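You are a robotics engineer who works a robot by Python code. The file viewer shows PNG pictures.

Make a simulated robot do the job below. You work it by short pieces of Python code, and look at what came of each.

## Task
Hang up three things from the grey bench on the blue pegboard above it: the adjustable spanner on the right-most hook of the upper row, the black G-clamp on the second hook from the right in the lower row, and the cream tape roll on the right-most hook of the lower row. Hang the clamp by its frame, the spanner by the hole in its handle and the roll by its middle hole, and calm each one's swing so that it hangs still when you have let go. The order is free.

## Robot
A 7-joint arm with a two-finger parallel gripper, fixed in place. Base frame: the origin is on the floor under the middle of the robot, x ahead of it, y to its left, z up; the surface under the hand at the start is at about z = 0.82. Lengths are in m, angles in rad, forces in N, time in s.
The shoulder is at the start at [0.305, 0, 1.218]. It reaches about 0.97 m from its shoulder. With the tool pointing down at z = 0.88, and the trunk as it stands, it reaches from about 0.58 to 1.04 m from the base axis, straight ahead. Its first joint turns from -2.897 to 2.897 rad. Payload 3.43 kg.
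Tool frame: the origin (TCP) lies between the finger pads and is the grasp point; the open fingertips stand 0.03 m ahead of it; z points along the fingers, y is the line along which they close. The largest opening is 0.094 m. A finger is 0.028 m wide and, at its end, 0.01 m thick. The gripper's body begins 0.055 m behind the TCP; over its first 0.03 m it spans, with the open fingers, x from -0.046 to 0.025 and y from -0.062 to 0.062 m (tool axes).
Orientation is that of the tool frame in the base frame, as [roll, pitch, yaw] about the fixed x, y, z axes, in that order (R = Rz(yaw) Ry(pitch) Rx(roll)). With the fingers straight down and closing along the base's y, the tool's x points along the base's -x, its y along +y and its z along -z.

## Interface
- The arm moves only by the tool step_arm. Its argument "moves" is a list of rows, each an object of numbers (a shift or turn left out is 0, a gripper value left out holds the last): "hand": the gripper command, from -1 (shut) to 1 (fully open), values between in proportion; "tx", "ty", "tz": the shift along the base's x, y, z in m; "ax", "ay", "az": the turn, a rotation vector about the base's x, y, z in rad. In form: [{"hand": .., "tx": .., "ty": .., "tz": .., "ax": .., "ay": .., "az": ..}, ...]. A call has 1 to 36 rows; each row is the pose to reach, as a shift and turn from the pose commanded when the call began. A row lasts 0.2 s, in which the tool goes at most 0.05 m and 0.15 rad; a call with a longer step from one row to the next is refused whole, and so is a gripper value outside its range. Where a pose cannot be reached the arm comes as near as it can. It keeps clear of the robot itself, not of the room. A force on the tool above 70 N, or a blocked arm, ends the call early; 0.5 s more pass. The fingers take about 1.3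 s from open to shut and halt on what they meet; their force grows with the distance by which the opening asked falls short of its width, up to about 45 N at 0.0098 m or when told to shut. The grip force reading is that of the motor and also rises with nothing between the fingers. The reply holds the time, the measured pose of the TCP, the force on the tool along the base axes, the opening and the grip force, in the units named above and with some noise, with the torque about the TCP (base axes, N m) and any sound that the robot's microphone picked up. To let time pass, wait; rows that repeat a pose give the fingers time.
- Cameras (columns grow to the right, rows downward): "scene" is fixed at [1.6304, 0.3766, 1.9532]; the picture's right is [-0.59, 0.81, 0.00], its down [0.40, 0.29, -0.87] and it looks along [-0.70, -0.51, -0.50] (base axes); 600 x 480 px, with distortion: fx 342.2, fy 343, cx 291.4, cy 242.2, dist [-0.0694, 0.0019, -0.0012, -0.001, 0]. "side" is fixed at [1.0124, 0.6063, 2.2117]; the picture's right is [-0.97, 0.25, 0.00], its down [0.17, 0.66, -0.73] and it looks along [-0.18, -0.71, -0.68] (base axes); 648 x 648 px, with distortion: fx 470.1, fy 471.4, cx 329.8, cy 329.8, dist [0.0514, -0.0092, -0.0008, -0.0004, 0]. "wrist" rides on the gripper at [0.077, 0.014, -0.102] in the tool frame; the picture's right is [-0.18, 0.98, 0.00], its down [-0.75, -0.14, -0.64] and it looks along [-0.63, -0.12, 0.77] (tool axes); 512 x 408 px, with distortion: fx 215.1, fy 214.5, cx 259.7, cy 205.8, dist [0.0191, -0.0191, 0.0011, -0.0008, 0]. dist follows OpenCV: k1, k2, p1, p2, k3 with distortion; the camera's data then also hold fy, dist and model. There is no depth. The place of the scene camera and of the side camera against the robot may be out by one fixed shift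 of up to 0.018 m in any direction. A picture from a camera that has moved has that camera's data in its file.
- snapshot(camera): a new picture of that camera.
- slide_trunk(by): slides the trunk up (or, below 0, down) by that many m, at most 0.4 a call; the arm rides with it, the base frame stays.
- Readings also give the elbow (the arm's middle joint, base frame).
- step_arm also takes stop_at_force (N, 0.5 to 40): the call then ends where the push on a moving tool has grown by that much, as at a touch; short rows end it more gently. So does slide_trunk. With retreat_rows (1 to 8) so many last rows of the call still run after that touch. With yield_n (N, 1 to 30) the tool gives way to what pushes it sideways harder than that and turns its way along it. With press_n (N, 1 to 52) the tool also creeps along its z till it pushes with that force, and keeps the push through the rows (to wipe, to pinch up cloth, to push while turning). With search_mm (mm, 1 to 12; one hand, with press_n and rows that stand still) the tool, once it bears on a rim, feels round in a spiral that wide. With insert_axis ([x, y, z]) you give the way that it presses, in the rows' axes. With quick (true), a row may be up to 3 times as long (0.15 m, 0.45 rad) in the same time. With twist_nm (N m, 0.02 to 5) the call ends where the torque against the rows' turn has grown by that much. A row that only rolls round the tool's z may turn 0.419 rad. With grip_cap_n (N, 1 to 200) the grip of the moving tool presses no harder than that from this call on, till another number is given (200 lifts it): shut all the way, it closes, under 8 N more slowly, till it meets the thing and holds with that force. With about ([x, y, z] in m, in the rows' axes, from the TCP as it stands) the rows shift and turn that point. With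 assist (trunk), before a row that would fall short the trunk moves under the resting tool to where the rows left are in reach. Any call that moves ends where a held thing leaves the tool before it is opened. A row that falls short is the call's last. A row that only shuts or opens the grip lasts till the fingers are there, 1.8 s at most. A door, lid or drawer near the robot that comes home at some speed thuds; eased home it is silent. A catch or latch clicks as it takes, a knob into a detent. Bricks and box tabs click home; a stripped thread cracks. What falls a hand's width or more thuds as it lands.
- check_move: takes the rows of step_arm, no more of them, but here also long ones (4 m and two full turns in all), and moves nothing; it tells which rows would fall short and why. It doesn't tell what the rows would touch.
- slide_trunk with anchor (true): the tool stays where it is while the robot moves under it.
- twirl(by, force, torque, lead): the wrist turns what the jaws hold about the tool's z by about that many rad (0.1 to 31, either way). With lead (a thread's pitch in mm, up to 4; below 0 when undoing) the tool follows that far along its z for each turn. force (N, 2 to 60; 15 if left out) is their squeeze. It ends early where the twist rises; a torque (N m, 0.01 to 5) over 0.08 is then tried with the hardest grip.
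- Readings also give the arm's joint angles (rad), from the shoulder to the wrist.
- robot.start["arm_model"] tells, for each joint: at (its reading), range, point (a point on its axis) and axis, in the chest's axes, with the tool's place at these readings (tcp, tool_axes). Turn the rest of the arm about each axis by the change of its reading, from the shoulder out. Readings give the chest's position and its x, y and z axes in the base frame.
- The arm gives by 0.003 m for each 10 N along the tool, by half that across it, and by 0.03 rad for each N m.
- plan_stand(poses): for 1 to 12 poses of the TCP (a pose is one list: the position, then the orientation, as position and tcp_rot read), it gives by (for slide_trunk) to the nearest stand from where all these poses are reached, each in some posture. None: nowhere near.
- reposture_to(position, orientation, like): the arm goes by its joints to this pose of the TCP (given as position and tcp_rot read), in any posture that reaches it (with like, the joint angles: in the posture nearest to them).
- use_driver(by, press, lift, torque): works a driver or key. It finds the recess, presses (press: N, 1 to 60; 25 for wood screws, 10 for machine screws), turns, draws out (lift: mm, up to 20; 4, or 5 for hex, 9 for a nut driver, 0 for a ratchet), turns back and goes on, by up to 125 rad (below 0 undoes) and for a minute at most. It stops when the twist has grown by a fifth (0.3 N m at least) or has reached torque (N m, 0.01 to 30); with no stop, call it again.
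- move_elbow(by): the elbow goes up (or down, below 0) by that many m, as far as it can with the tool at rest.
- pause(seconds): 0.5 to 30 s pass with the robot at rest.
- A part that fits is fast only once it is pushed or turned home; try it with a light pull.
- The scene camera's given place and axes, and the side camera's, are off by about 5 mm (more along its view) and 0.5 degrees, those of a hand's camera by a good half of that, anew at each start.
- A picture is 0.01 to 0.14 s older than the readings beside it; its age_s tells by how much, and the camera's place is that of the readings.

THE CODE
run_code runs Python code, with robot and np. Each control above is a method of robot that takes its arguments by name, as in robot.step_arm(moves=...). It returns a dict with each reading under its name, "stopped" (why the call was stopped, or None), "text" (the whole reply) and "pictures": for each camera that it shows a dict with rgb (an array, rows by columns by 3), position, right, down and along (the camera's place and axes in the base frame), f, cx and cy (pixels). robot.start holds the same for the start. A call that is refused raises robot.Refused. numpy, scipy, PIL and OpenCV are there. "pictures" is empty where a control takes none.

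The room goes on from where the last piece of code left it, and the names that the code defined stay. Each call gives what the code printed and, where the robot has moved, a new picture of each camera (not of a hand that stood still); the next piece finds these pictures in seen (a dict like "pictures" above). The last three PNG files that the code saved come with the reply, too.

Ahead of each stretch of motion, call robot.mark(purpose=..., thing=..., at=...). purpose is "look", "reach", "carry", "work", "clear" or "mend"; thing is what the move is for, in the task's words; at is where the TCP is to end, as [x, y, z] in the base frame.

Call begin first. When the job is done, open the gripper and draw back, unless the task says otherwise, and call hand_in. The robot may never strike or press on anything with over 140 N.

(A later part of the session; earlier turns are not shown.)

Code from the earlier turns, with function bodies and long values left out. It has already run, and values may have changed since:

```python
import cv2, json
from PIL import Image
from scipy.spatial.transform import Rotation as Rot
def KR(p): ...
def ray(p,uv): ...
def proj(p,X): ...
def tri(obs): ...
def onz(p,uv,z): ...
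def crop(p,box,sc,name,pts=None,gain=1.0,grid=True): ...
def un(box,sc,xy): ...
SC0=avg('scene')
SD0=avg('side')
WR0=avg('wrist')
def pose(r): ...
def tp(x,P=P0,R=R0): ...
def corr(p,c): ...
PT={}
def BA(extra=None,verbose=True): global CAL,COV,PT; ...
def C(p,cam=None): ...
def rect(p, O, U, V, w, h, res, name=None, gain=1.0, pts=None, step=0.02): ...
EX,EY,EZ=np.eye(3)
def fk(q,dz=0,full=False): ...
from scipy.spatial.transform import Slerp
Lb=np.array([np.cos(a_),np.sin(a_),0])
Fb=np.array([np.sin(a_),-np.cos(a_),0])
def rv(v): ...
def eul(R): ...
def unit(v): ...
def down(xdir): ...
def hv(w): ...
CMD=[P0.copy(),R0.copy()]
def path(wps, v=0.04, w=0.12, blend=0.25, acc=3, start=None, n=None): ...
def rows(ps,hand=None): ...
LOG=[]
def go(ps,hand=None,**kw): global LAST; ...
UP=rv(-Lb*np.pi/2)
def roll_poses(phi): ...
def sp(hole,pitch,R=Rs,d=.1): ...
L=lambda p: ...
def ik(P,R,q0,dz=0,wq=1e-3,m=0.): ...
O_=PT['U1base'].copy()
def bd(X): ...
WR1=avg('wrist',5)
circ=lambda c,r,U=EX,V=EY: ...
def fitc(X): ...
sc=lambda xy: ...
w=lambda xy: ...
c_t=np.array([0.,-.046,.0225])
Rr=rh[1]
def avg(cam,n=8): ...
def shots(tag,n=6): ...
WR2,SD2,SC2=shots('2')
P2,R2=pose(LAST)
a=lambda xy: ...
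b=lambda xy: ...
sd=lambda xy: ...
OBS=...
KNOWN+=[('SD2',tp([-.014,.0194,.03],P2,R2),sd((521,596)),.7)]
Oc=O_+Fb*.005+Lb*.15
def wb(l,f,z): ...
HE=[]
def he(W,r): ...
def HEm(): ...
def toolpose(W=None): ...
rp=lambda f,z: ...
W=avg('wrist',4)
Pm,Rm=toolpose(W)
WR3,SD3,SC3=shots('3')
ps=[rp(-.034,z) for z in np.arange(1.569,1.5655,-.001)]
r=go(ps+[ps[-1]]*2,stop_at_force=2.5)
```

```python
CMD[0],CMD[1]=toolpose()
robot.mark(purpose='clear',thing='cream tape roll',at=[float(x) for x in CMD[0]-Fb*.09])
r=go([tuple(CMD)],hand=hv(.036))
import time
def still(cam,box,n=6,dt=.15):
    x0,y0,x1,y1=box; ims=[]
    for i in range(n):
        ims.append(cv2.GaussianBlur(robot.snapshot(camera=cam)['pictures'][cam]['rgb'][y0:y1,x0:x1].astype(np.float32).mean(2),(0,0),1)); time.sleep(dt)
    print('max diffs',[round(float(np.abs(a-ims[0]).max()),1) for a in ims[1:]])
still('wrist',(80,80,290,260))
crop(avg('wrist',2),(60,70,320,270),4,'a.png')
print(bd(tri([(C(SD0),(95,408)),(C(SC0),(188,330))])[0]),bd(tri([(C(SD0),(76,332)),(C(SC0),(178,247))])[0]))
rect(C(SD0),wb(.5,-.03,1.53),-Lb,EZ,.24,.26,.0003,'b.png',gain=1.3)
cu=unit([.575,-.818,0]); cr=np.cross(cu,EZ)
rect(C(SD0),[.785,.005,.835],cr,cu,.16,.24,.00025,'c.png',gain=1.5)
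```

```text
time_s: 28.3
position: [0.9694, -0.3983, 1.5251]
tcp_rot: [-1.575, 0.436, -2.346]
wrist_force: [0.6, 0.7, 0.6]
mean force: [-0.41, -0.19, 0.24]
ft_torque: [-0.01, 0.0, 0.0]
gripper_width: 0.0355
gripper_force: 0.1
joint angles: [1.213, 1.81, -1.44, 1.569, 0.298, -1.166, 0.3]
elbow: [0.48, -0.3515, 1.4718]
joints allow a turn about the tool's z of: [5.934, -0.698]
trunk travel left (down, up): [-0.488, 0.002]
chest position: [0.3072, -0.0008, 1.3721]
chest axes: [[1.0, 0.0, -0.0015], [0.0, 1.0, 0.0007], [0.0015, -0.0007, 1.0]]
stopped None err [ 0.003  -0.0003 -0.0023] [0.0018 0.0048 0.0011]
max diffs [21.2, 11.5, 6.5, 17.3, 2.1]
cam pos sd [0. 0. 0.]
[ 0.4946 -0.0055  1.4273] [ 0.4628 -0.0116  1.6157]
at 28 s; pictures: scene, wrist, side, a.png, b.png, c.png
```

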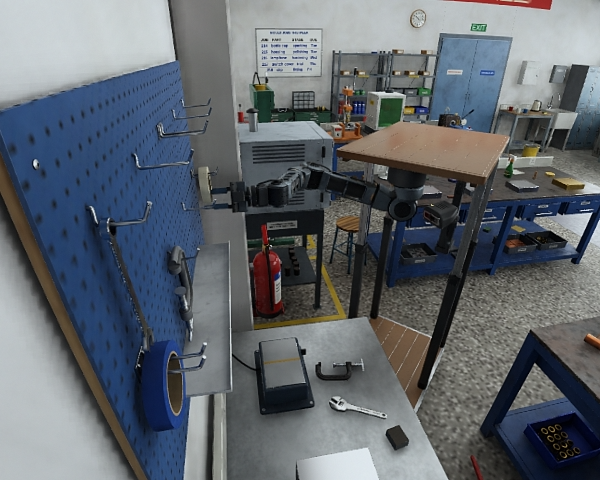

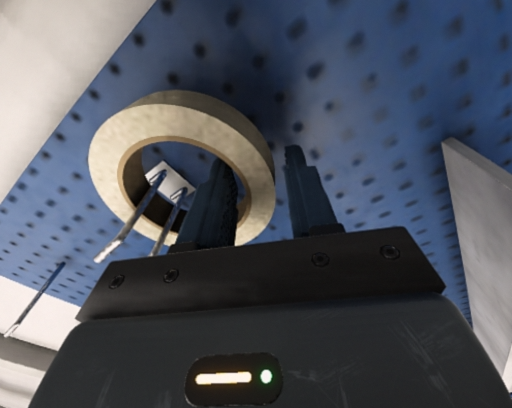

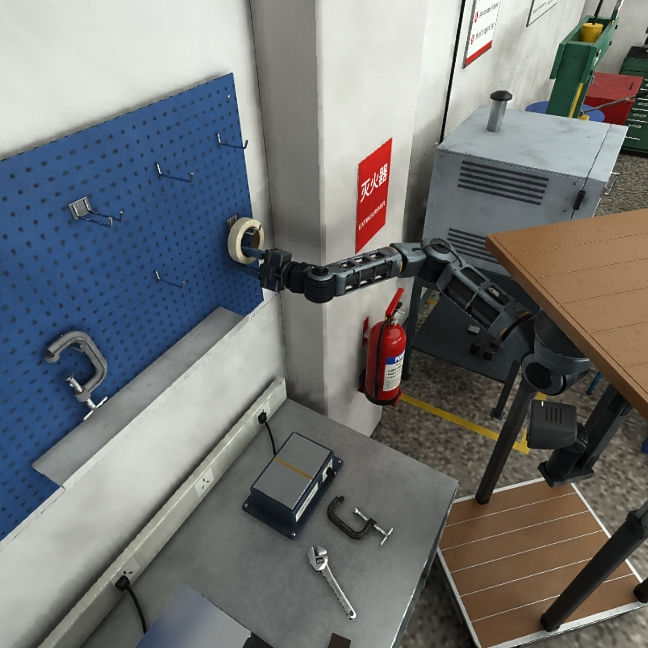

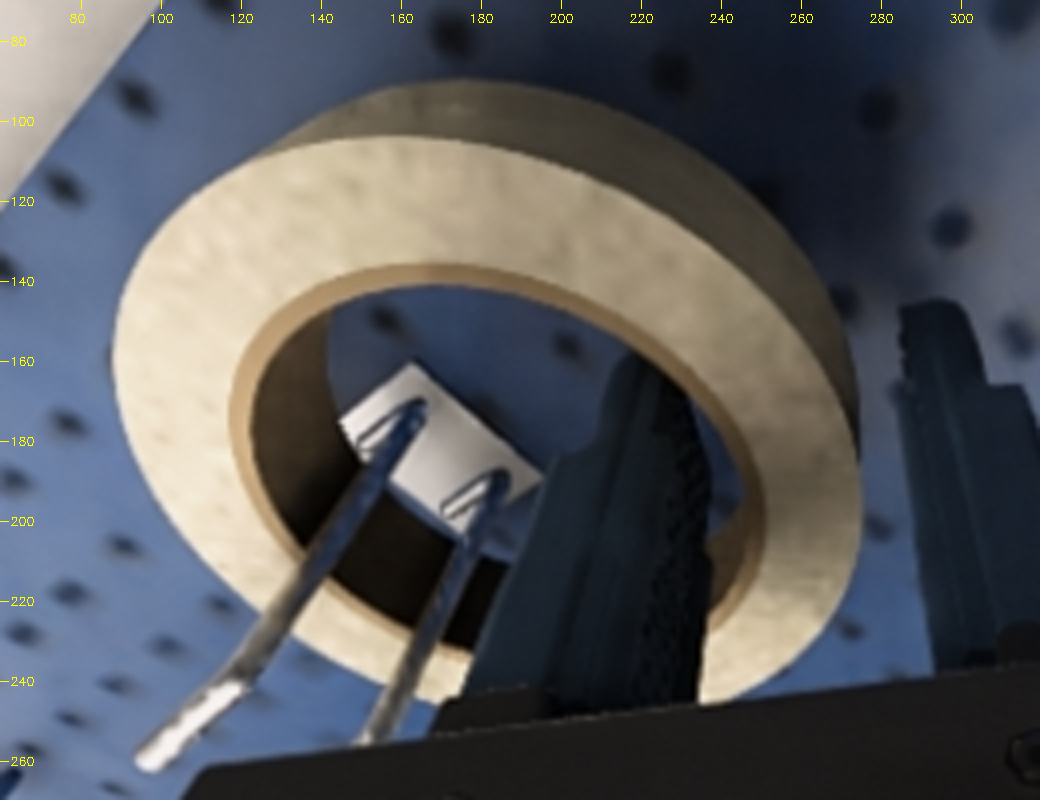

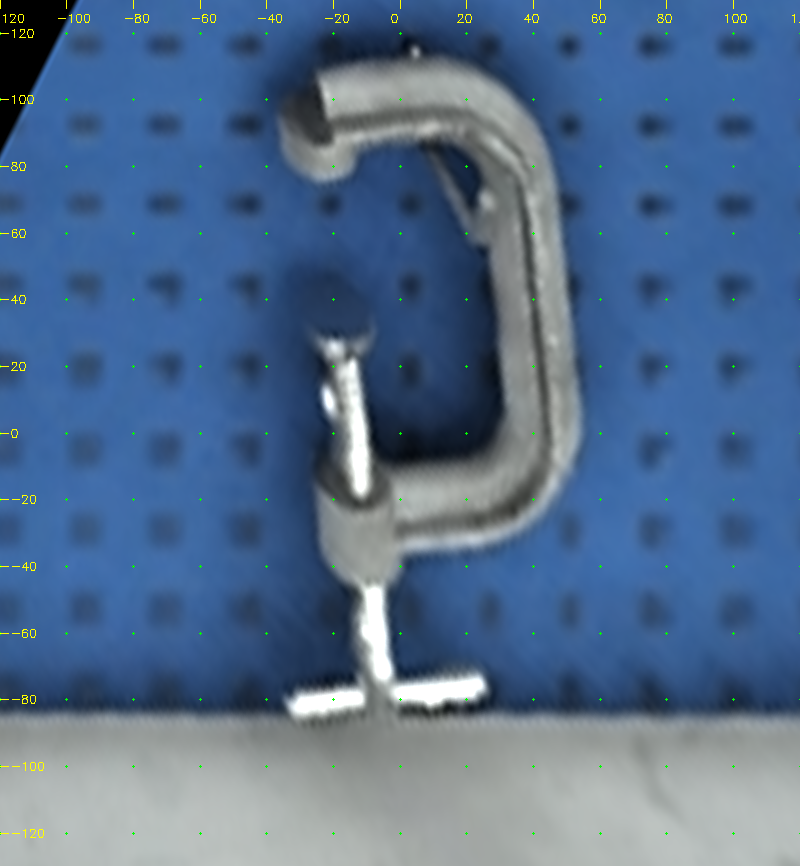

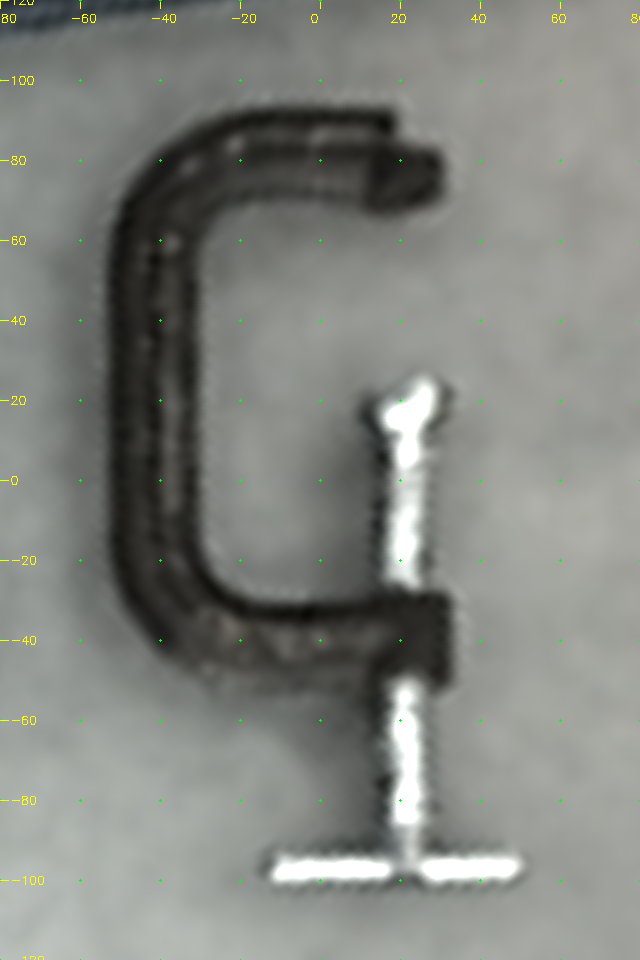

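```python
still('wrist',(80,80,290,260))
CO=np.array([.785,.005,0.])
cg=(CO+cr*-.0405+cu*.012+[0,0,.852],down(-cu))
pre=(cg[0]+[0,0,.045],cg[1])
P,R=CMD
ps1=path([(P-Fb*.045,R)],v=.018,acc=2)[:-1]
ps1=[(P-Fb*d,R) for d in(.004,.014,.03,.05)]
robot.mark(purpose='clear',thing='cream tape roll',at=[float(x) for x in ps1[-1][0]])
print(robot.check_move(moves=rows(ps1+path([(P-Fb*.15-[0,0,.03],R),(cg[0]+[0,0,.2],cg[1]),pre],start=ps1[-1])))['text'])
```

```text
max diffs [27.6, 15.5, 21.3, 9.1, 1.4]
every row is in reach
at 28 s; pictures: scene, wrist, side
```

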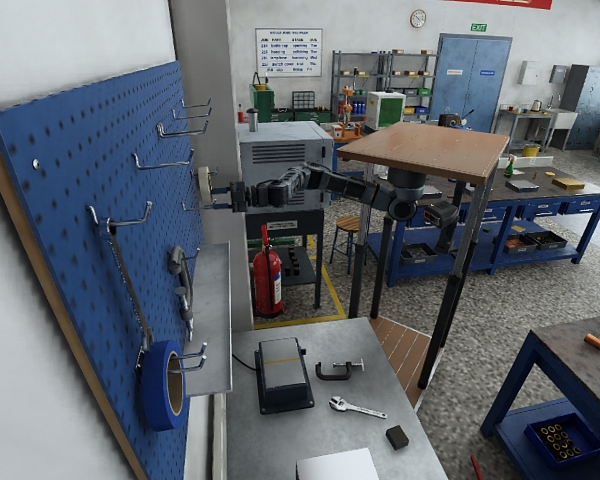

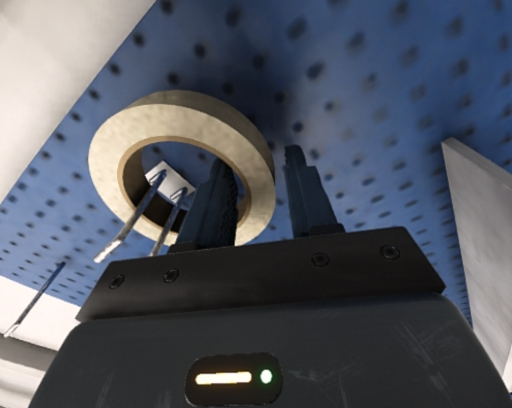

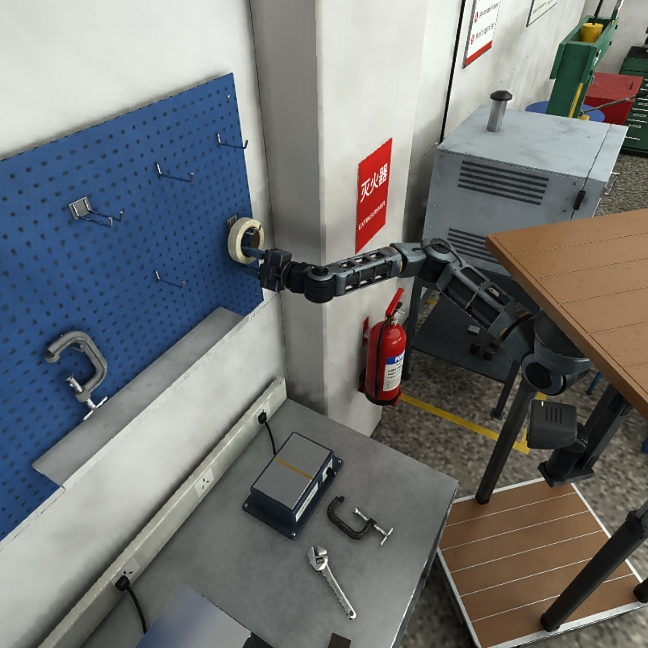

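```python
def flow(cam,box,n=8,dt=.07,save=None):
    x0,y0,x1,y1=box; ims=[];ag=[]
    for i in range(n):
        q=robot.snapshot(camera=cam); p=q['pictures'][cam]; ag.append(p['age_s']); ims.append(p['rgb'].astype(np.float32).mean(2)); time.sleep(dt)
    g=[cv2.GaussianBlur(a,(0,0),1.2) for a in ims]; m=np.mean(g,0); gy,gx=np.gradient(m); S=np.s_[y0:y1,x0:x1]
    A=np.c_[gx[S].ravel(),gy[S].ravel(),m[S].ravel()]
    print('ages',ag); print('shifts px',np.array([np.linalg.lstsq(A,-(a-m)[S].ravel(),rcond=None)[0][:2] for a in g]).round(2).T)
    if save: Image.fromarray(cv2.resize(np.clip(np.std(g,0)*25,0,255).astype(np.uint8),None,fx=2,fy=2)).save(save)
flow('wrist',(200,85,280,200),save='a.png')
```

```text
ages [0.024, 0.024, 0.024, 0.024, 0.024, 0.024, 0.024, 0.024]
shifts px [[ 0.    0.    0.   -0.   -0.01 -0.   -0.   -0.01]
 [ 0.    0.    0.01 -0.   -0.01  0.    0.   -0.01]]
at 28 s; pictures: a.png
```

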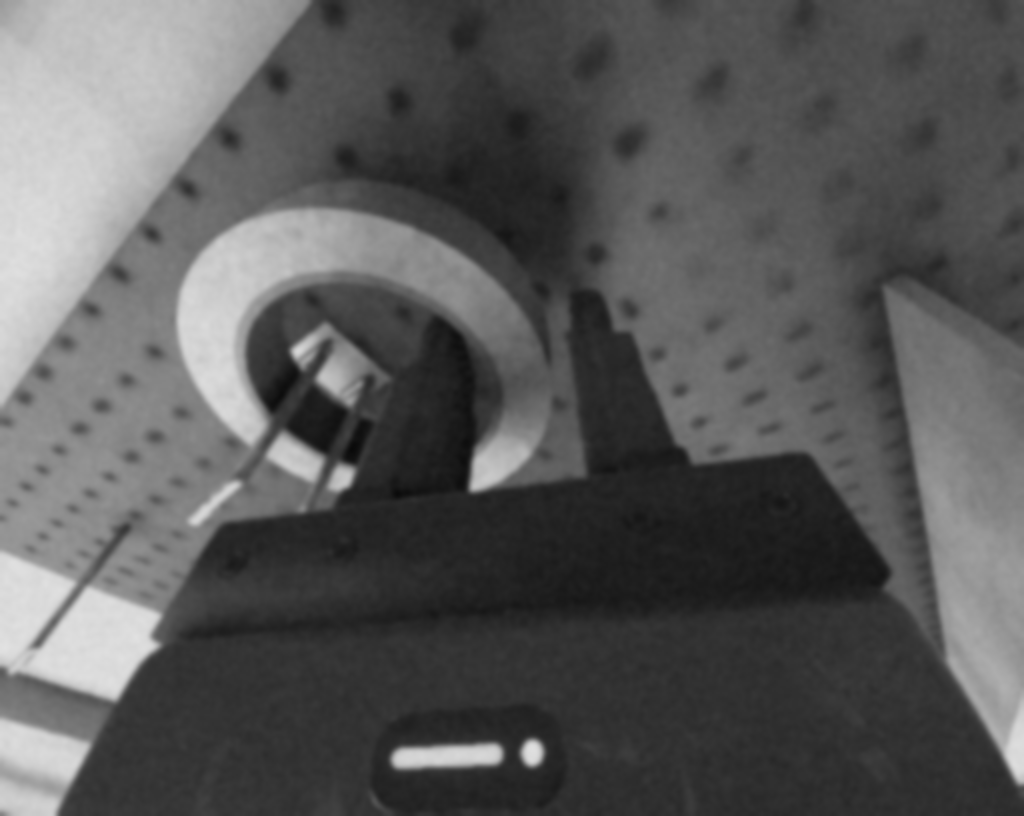

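```python
def shift(a,b,box):
    x0,y0,x1,y1=box; g=[cv2.GaussianBlur(p['rgb'].astype(np.float32).mean(2),(0,0),1.0)[y0:y1,x0:x1] for p in(a,b)]
    M=np.eye(2,3,dtype=np.float32); cc,M=cv2.findTransformECC(np.ascontiguousarray(g[0]),np.ascontiguousarray(g[1]),M,cv2.MOTION_TRANSLATION,(3,100,1e-5),None,1); return M[:,2].round(2),round(cc,4)
Wa=avg('wrist',2); r=robot.pause(seconds=.5); print(r['time_s'],r.get('mean force')); Wb=avg('wrist',2); he(Wb,r)
print(shift(Wa,Wb,(215,95,280,160)))
print(r['text'])
```

```text
cam pos sd [0. 0. 0.]
28.9 [-0.19, 0.04, 0.09]
cam pos sd [0. 0. 0.]
(array([0.34, 0.12], dtype=float32), 0.9985)
time_s: 28.9
position: [0.9693, -0.3984, 1.5252]
tcp_rot: [-1.575, 0.436, -2.346]
wrist_force: [-0.5, 0.6, 1.2]
mean force: [-0.19, 0.04, 0.09]
ft_torque: [-0.03, 0.03, 0.01]
gripper_width: 0.0355
gripper_force: 0.1
joint angles: [1.213, 1.81, -1.44, 1.569, 0.298, -1.166, 0.3]
elbow: [0.48, -0.3515, 1.4718]
trunk travel left (down, up): [-0.488, 0.002]
chest position: [0.3072, -0.0008, 1.3721]
chest axes: [[1.0, 0.0, -0.0015], [0.0, 1.0, 0.0007], [0.0015, -0.0007, 1.0]]
at 29 s; pictures: scene, wrist, side
```

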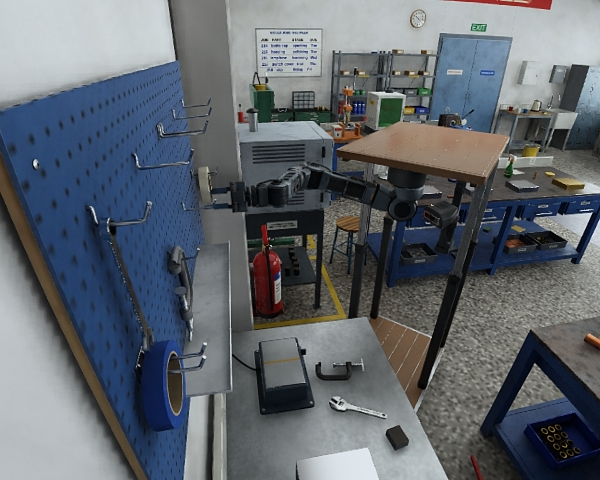

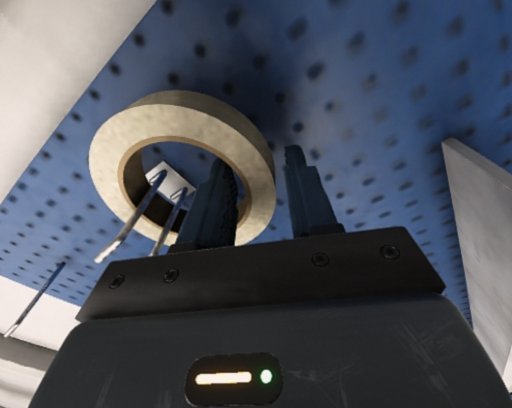

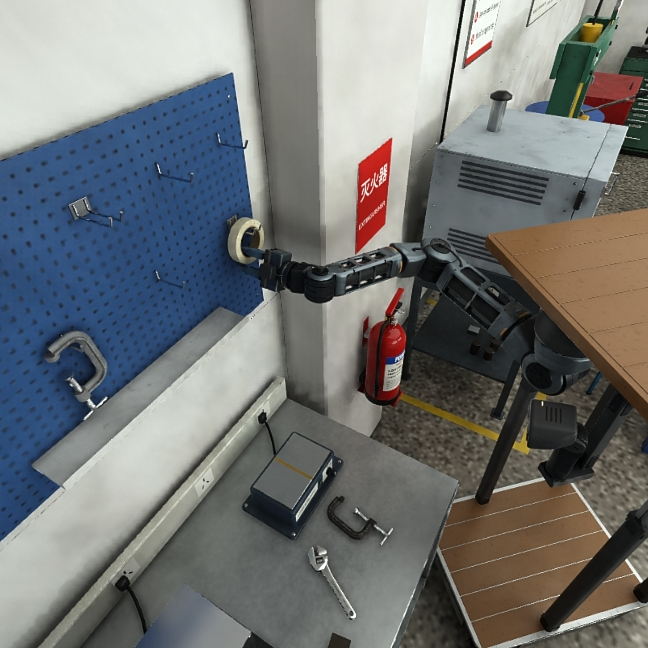

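```python
SDroll=avg('side',4)
CMD[0],CMD[1]=toolpose(); P,R=CMD
robot.mark(purpose='clear',thing='cream tape roll',at=[float(x) for x in P-Fb*.10])
r=go(path([(P-Fb*.10,R)],v=.025,acc=2))
WR4,SD4,SC4=shots('4'); he(WR4,r); P4,R4=toolpose(WR4)
print('roll shift',shift(SDroll,SD4,(222,212,262,246)))
robot.mark(purpose='reach',thing='black G-clamp',at=[float(x) for x in cg[0]])
P,R=CMD
Rm_=Slerp([0,1],Rot.from_matrix([R,cg[1]]))(.45).as_matrix()
ps=path([(wb(.09,-.27,1.33),Rm_),(cg[0]+[0,0,.16],cg[1]),pre],acc=3)
ck=robot.check_move(moves=rows(ps))['text'];print(len(ps),ck)
if ck.startswith('every row'):
    r=go(ps,hand=hv(.05))
    WR5,SD5,SC5=shots('5'); he(WR5,r); P5,R5=toolpose(WR5)
    rect(C(WR5),[.785,.005,.835],cr,cu,.16,.24,.00025,'c.png',gain=1.5)
    crop(WR4,(0,0,512,300),2,'a.png')
```

```text
time_s: 30.3
position: [0.8974, -0.3282, 1.5256]
tcp_rot: [-1.572, 0.438, -2.346]
wrist_force: [0.2, -0.5, 0.2]
ft_torque: [0.03, -0.03, 0.02]
gripper_width: 0.0355
gripper_force: 0.1
joint angles: [1.314, 1.841, -1.384, 1.906, 0.332, -1.407, 0.356]
elbow: [0.4399, -0.3626, 1.4895]
joints allow a turn about the tool's z of: [5.236, -0.175]
trunk travel left (down, up): [-0.488, 0.002]
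chest position: [0.3071, -0.0008, 1.3719]
chest axes: [[1.0, 0.0, -0.0014], [0.0, 1.0, 0.0006], [0.0014, -0.0006, 1.0]]
stopped None err [ 0.0015  0.     -0.0005] [ 0.001  -0.0013  0.0003]
cam pos sd [0. 0. 0.]
roll shift (array([-0.05,  0.02], dtype=float32), 0.9951)
23 every row is in reach
time_s: 36.0
position: [0.827, 0.0182, 0.8985]
tcp_rot: [-3.14, -0.001, 2.185]
wrist_force: [0.6, -0.8, 0.3]
ft_torque: [-0.01, 0.0, 0.01]
gripper_width: 0.0499
gripper_force: 0.1
joint angles: [0.799, 1.133, -1.812, 1.604, 1.114, -1.37, 1.861]
elbow: [0.5848, -0.231, 1.1942]
joints allow a turn about the tool's z of: [1.745, -4.887]
trunk travel left (down, up): [-0.488, 0.002]
chest position: [0.3067, -0.0004, 1.3722]
chest axes: [[1.0, 0.0, -0.0016], [0.0, 1.0, 0.0002], [0.0016, -0.0002, 1.0]]
stopped None err [ 0.002  -0.0003  0.0015] [-0.0001  0.0019  0.0015]
cam pos sd [0. 0. 0.]
at 36 s; pictures: scene, wrist, side, c.png, a.png
```

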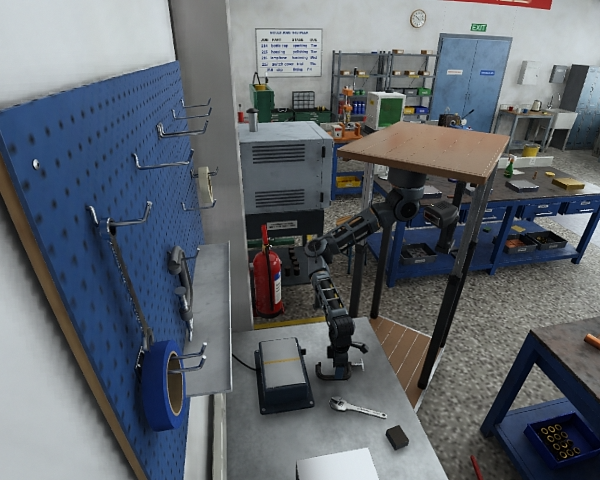

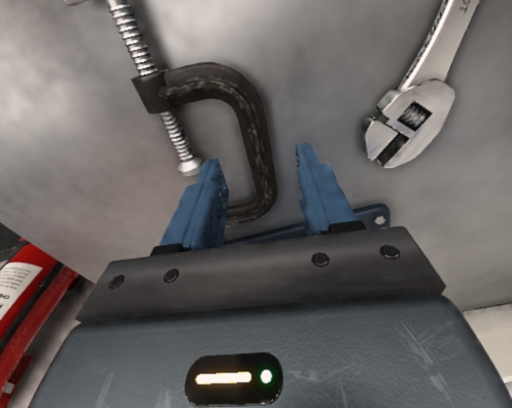

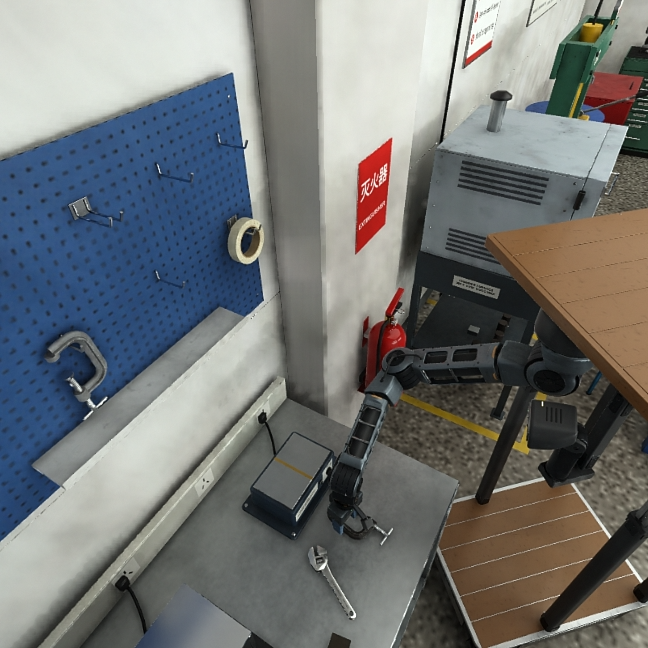

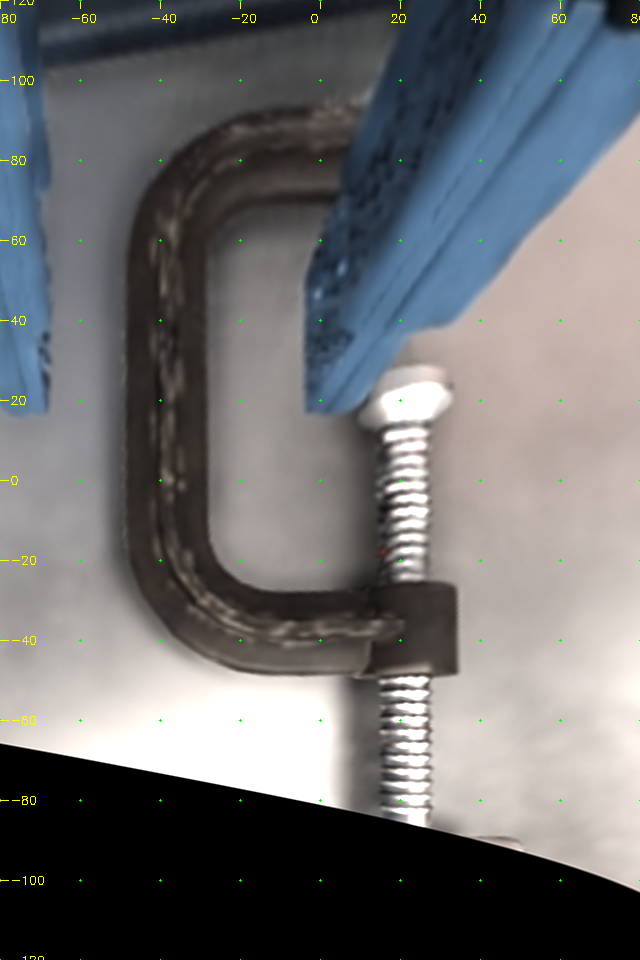

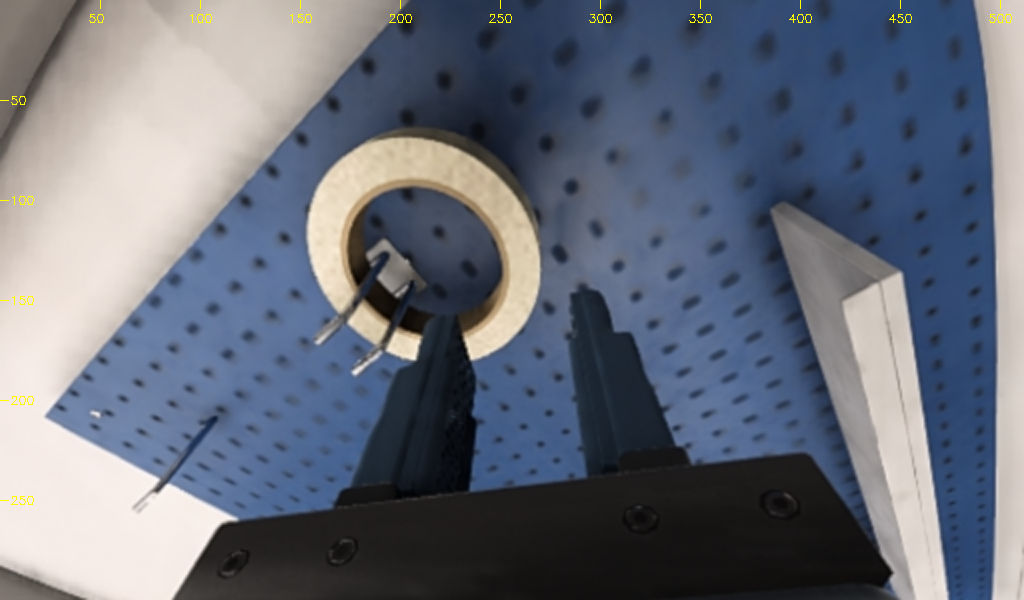

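```python
print(P5-CMD[0])
CMD[0]=CMD[0]+.7*(P5-CMD[0])
cg=(CO+cr*-.0383+cu*.012+[0,0,.8522],down(-cu))
ps=path([(cg[0]+[0,0,.025],cg[1]),cg],v=.01,acc=1.5)
r=go(ps,stop_at_force=6)
if not r['stopped'] and abs(r['position'][2]-.852)<.003:
    r=go([cg],hand=-1)
    WR6=avg('wrist',4); he(WR6,r); P6,R6=toolpose(WR6)
    rect(C(WR6),[.785,.005,.835],cr,cu,.16,.24,.00025,'c.png',gain=1.5)
```

```text
[ 0.0014 -0.0015  0.0013]
time_s: 38.4
position: [0.8236, 0.018, 0.8518]
tcp_rot: [-3.14, -0.001, 2.185]
wrist_force: [1.1, 0.3, -0.4]
ft_torque: [0.01, -0.04, -0.03]
gripper_width: 0.0499
gripper_force: 0.1
joint angles: [0.787, 1.077, -1.852, 1.524, 1.07, -1.304, 1.833]
elbow: [0.5785, -0.2215, 1.1712]
joints allow a turn about the tool's z of: [1.745, -4.887]
trunk travel left (down, up): [-0.488, 0.002]
chest position: [0.3072, -0.0004, 1.3708]
chest axes: [[1.0, 0.0, -0.0016], [0.0, 1.0, 0.0001], [0.0016, -0.0001, 1.0]]
stopped None err [ 0.0004  0.0008 -0.0004] [-0.0001  0.0019  0.0015]
time_s: 39.4
position: [0.8239, 0.0181, 0.8523]
tcp_rot: [-3.138, 0.0, 2.183]
wrist_force: [-1.3, 0.4, 3.1]
mean force: [-0.53, -0.04, 0.62]
ft_torque: [0.01, 0.15, 0.0]
gripper_width: 0.0213
gripper_force: 45.4
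joint angles: [0.785, 1.077, -1.848, 1.52, 1.073, -1.307, 1.836]
elbow: [0.5801, -0.2208, 1.1736]
joints allow a turn about the tool's z of: [1.745, -4.887]
trunk travel left (down, up): [-0.488, 0.002]
chest position: [0.307, -0.0004, 1.3709]
chest axes: [[1.0, 0.0, -0.0015], [0.0, 1.0, 0.0001], [0.0015, -0.0001, 1.0]]
stopped None err [0.0007 0.0009 0.0001] [-0.0021  0.0029 -0.0005]
cam pos sd [0. 0. 0.]
at 39 s; pictures: scene, wrist, side, c.png
```

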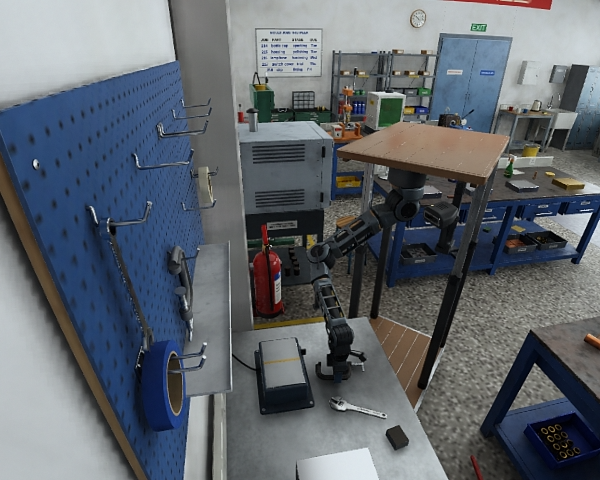

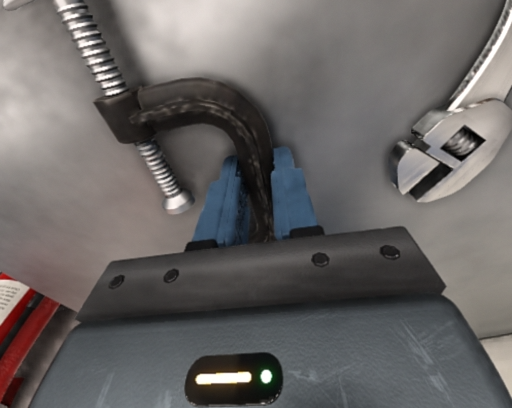

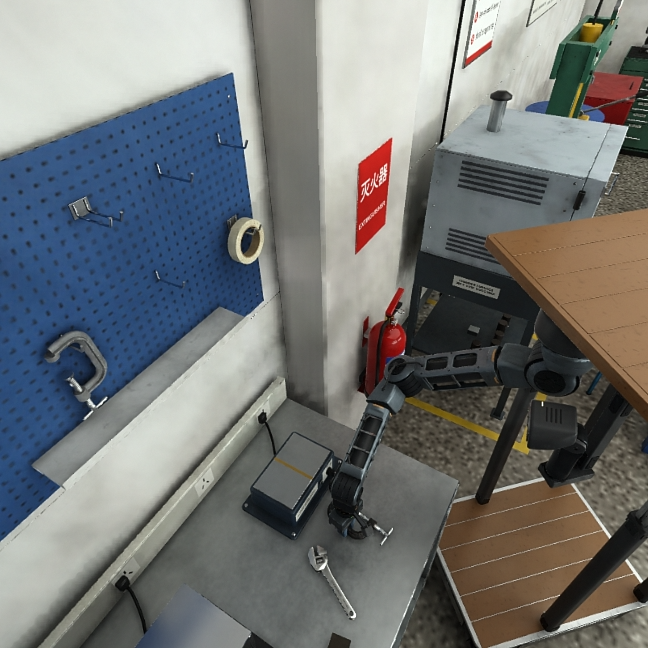

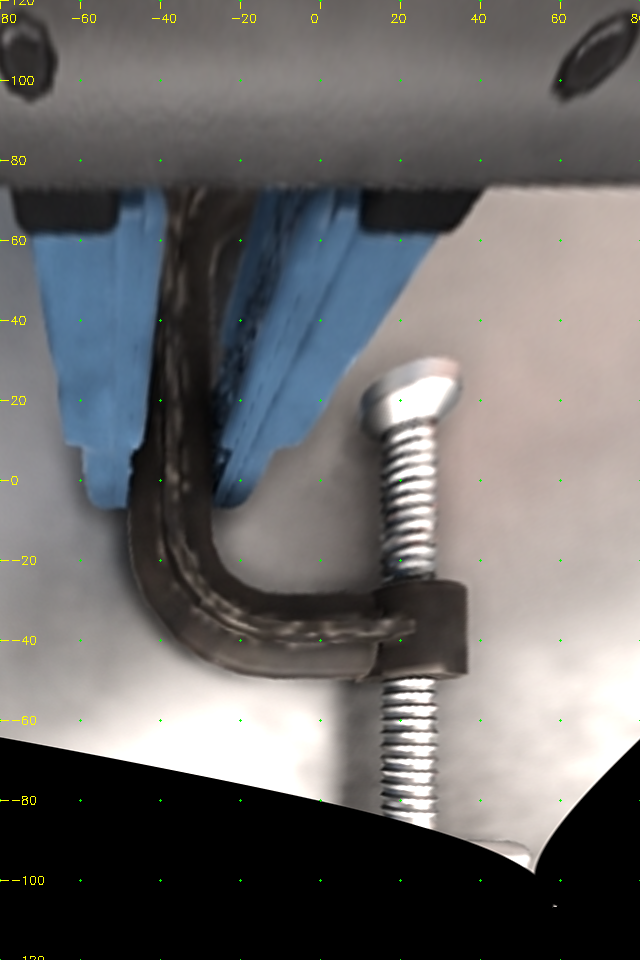

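```python
h_t=np.array([-.056,-.030,.022])
Rc=UP@down(-Fb)
cp=lambda f,z,l=.253,R=None:(wb(l,f,z)-(Rc if R is None else R)@h_t,(Rc if R is None else R))
CMD[0]=CMD[0]+.7*(P6-CMD[0])
robot.mark(purpose='carry',thing='black G-clamp',at=[float(x) for x in cp(-.033,1.6)[0]])
Rm_=Slerp([0,1],Rot.from_matrix([cg[1],Rc]))(.85).as_matrix()
ps=path([(cg[0]+[0,0,.15],cg[1]),(wb(.28,-.25,1.5),Rm_),cp(-.135,1.634)],acc=3.5)
ck=robot.check_move(moves=rows(ps+[cp(-.033,1.634),cp(-.033,1.6)]))['text'];print(len(ps),ck)
if ck.startswith('every row'):
    r=go(ps)
    WR7,SD7,SC7=shots('7'); he(WR7,r); P7,R7=toolpose(WR7)
    print('slip',shift(WR6,WR7,(95,70,215,140)))
    rect(C(WR7),tp([0,0,.017],P7,R7),-R7[:,1],-R7[:,0],.2,.24,.00025,'a.png',gain=1.3)
    rect(C(SD7),tp([0,0,.022],P7,R7),-R7[:,1],-R7[:,0],.2,.28,.0003,'b.png',gain=1.5)
    crop(SC7,(170,160,290,280),8,'c.png',gain=1.4)
```

```text
24 every row is in reach
time_s: 44.6
position: [1.0831, -0.1402, 1.5769]
tcp_rot: [2.296, 1.561, 1.517]
wrist_force: [-0.1, 0.1, -4.3]
ft_torque: [0.16, -0.01, -0.01]
gripper_width: 0.0214
gripper_force: 45.3
joint angles: [0.609, 1.892, -1.477, 1.246, 0.304, -1.463, 1.391]
elbow: [0.6401, -0.1861, 1.5054]
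joints allow a turn about the tool's z of: [2.618, -0.873]
trunk travel left (down, up): [-0.488, 0.002]
chest position: [0.3071, 0.0002, 1.3724]
chest axes: [[1.0, -0.0001, -0.0019], [0.0001, 1.0, 0.0002], [0.0019, -0.0002, 1.0]]
stopped None err [ 0.0003  0.0019 -0.0011] [ 0.0098 -0.0005  0.0012]
cam pos sd [0. 0. 0.]
slip (array([ 0.13, -2.31], dtype=float32), 0.5974)
at 45 s; pictures: scene, wrist, side, a.png, b.png, c.png
```

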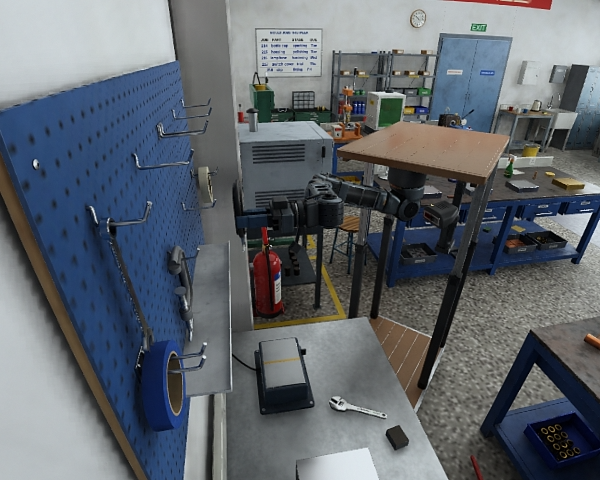

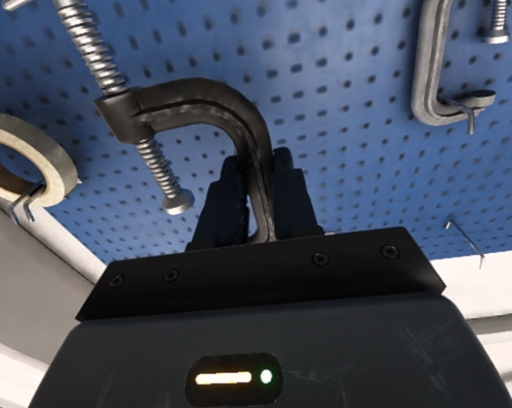

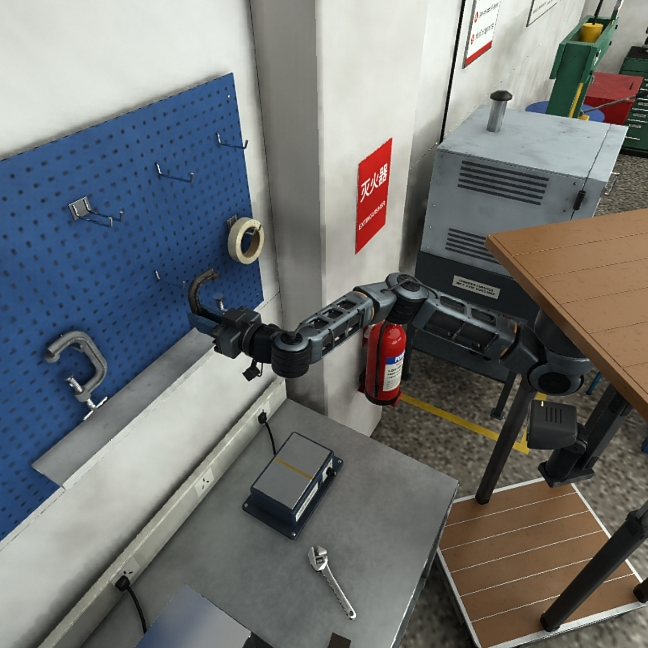

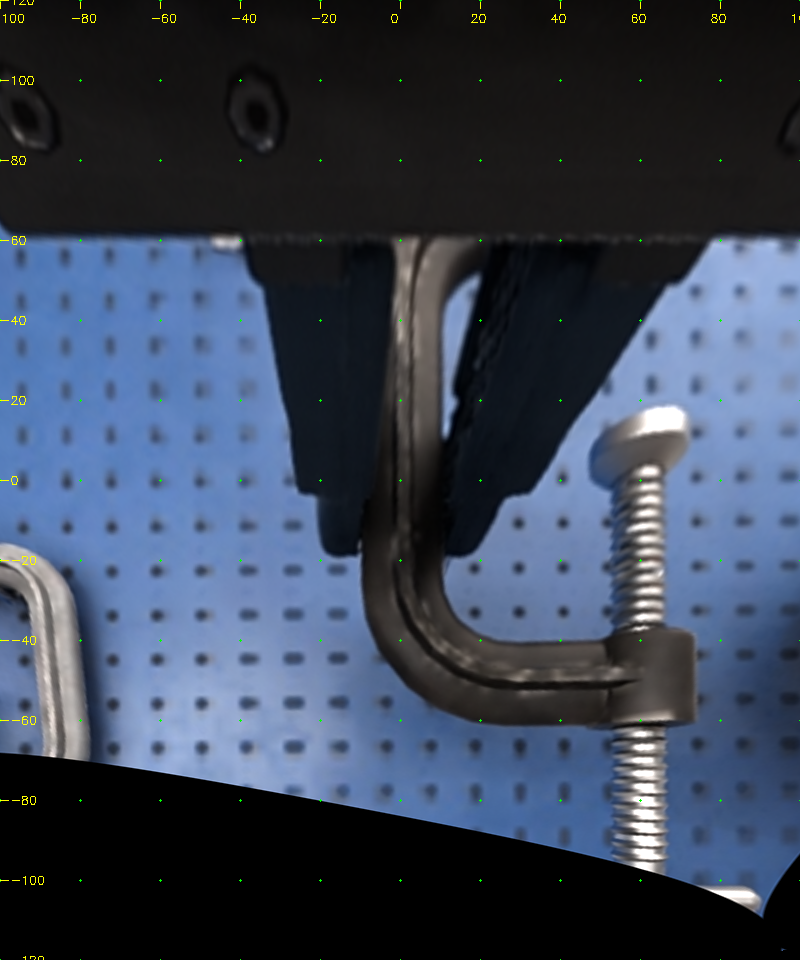

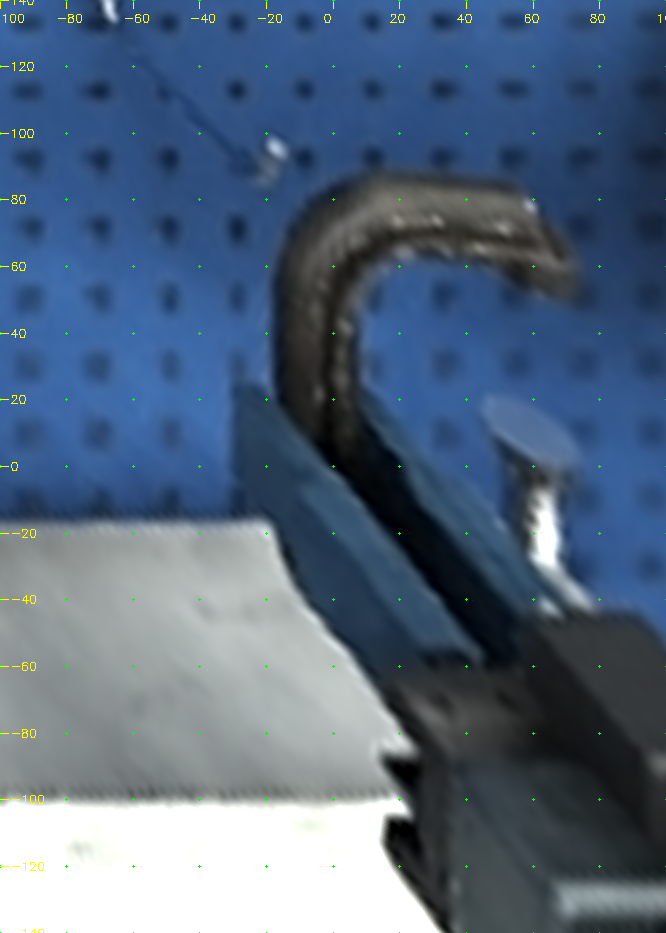

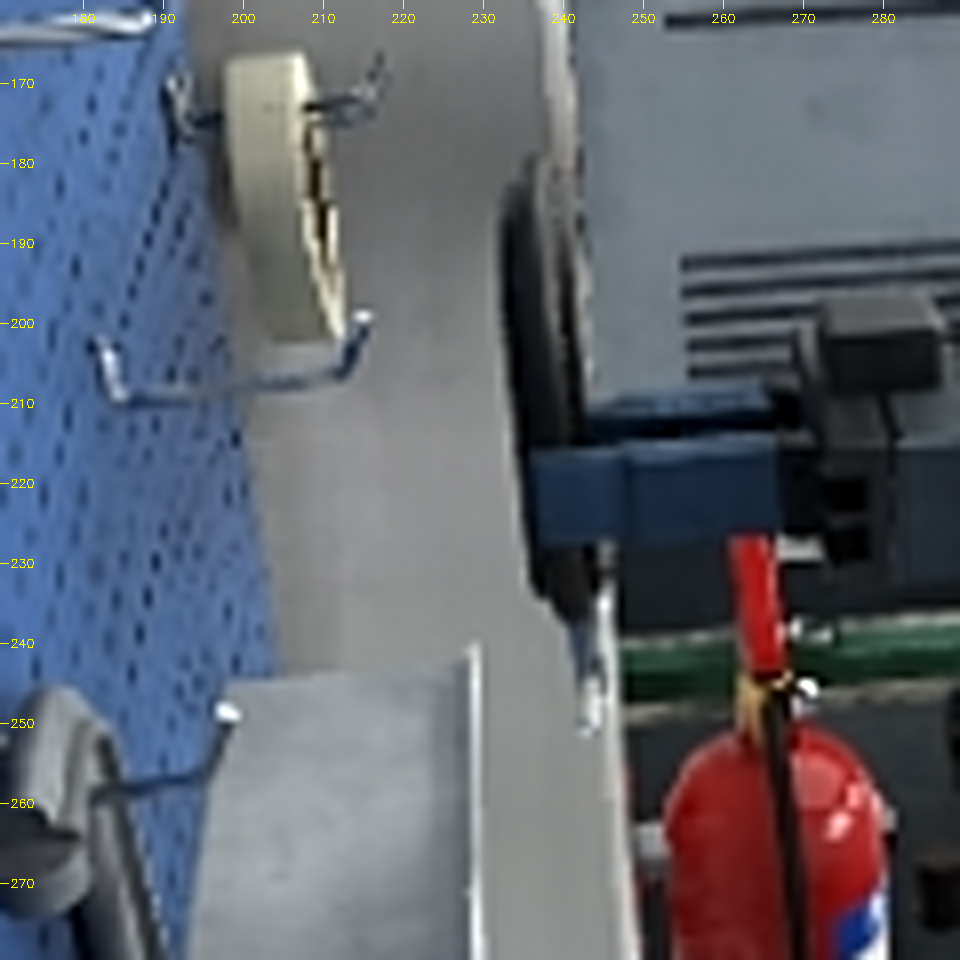

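```python
h_t=np.array([-.0575,-.031,.022])
print(P7-CMD[0],Rot.from_matrix(R7@CMD[1].T).as_rotvec())
def sync(P,R,k=.6):
    CMD[0]=CMD[0]+k*(P-CMD[0]); CMD[1]=rv(k*Rot.from_matrix(R@CMD[1].T).as_rotvec())@CMD[1]
sync(P7,R7)
TQ=[(LAST['wrist_force'],LAST['ft_torque'])]
ps=path([cp(-.040,1.635),cp(-.033,1.606)],v=.014,blend=.3,acc=2)
r=go(ps+[ps[-1]]); TQ.append((r['wrist_force'],r['ft_torque']))
WR8,SD8,SC8=shots('8'); he(WR8,r); P8,R8=toolpose(WR8); print(bd(P8+R8@h_t),[(np.array(t)@Fb,np.array(t)@Lb) for f,t in TQ])
crop(SD8,(135,250,215,350),10,'b.png',gain=1.6)
crop(SC8,(170,180,250,280),10,'c.png',gain=1.4)
crop(WR8,(130,130,330,270),5,'a.png',gain=1.4)
```

```text
[-0.0004  0.0012 -0.0012] [ 0.0087 -0.0006 -0.0011]
time_s: 47.8
position: [1.1565, -0.2138, 1.5478]
tcp_rot: [-1.219, 1.567, -2.001]
wrist_force: [-0.4, -0.3, -4.6]
ft_torque: [0.18, -0.06, 0.01]
gripper_width: 0.0214
gripper_force: 45.2
joint angles: [0.497, 1.815, -1.524, 0.824, 0.239, -1.138, 1.349]
elbow: [0.6642, -0.1521, 1.4742]
joints allow a turn about the tool's z of: [2.094, -2.967]
trunk travel left (down, up): [-0.488, 0.002]
chest position: [0.3072, 0.0001, 1.3727]
chest axes: [[1.0, 0.0, -0.002], [0.0, 1.0, 0.0003], [0.002, -0.0003, 1.0]]
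stopped None err [ 0.0005 -0.0007 -0.0007] [-0.0035  0.0016 -0.0018]
cam pos sd [0. 0. 0.]
[ 0.2529 -0.0321  1.6052] [(np.float64(0.12076186284778384), np.float64(0.10543515771095069)), (np.float64(0.17014758746576888), np.float64(0.08396307807351115))]
at 48 s; pictures: scene, wrist, side, b.png, c.png, a.png
```

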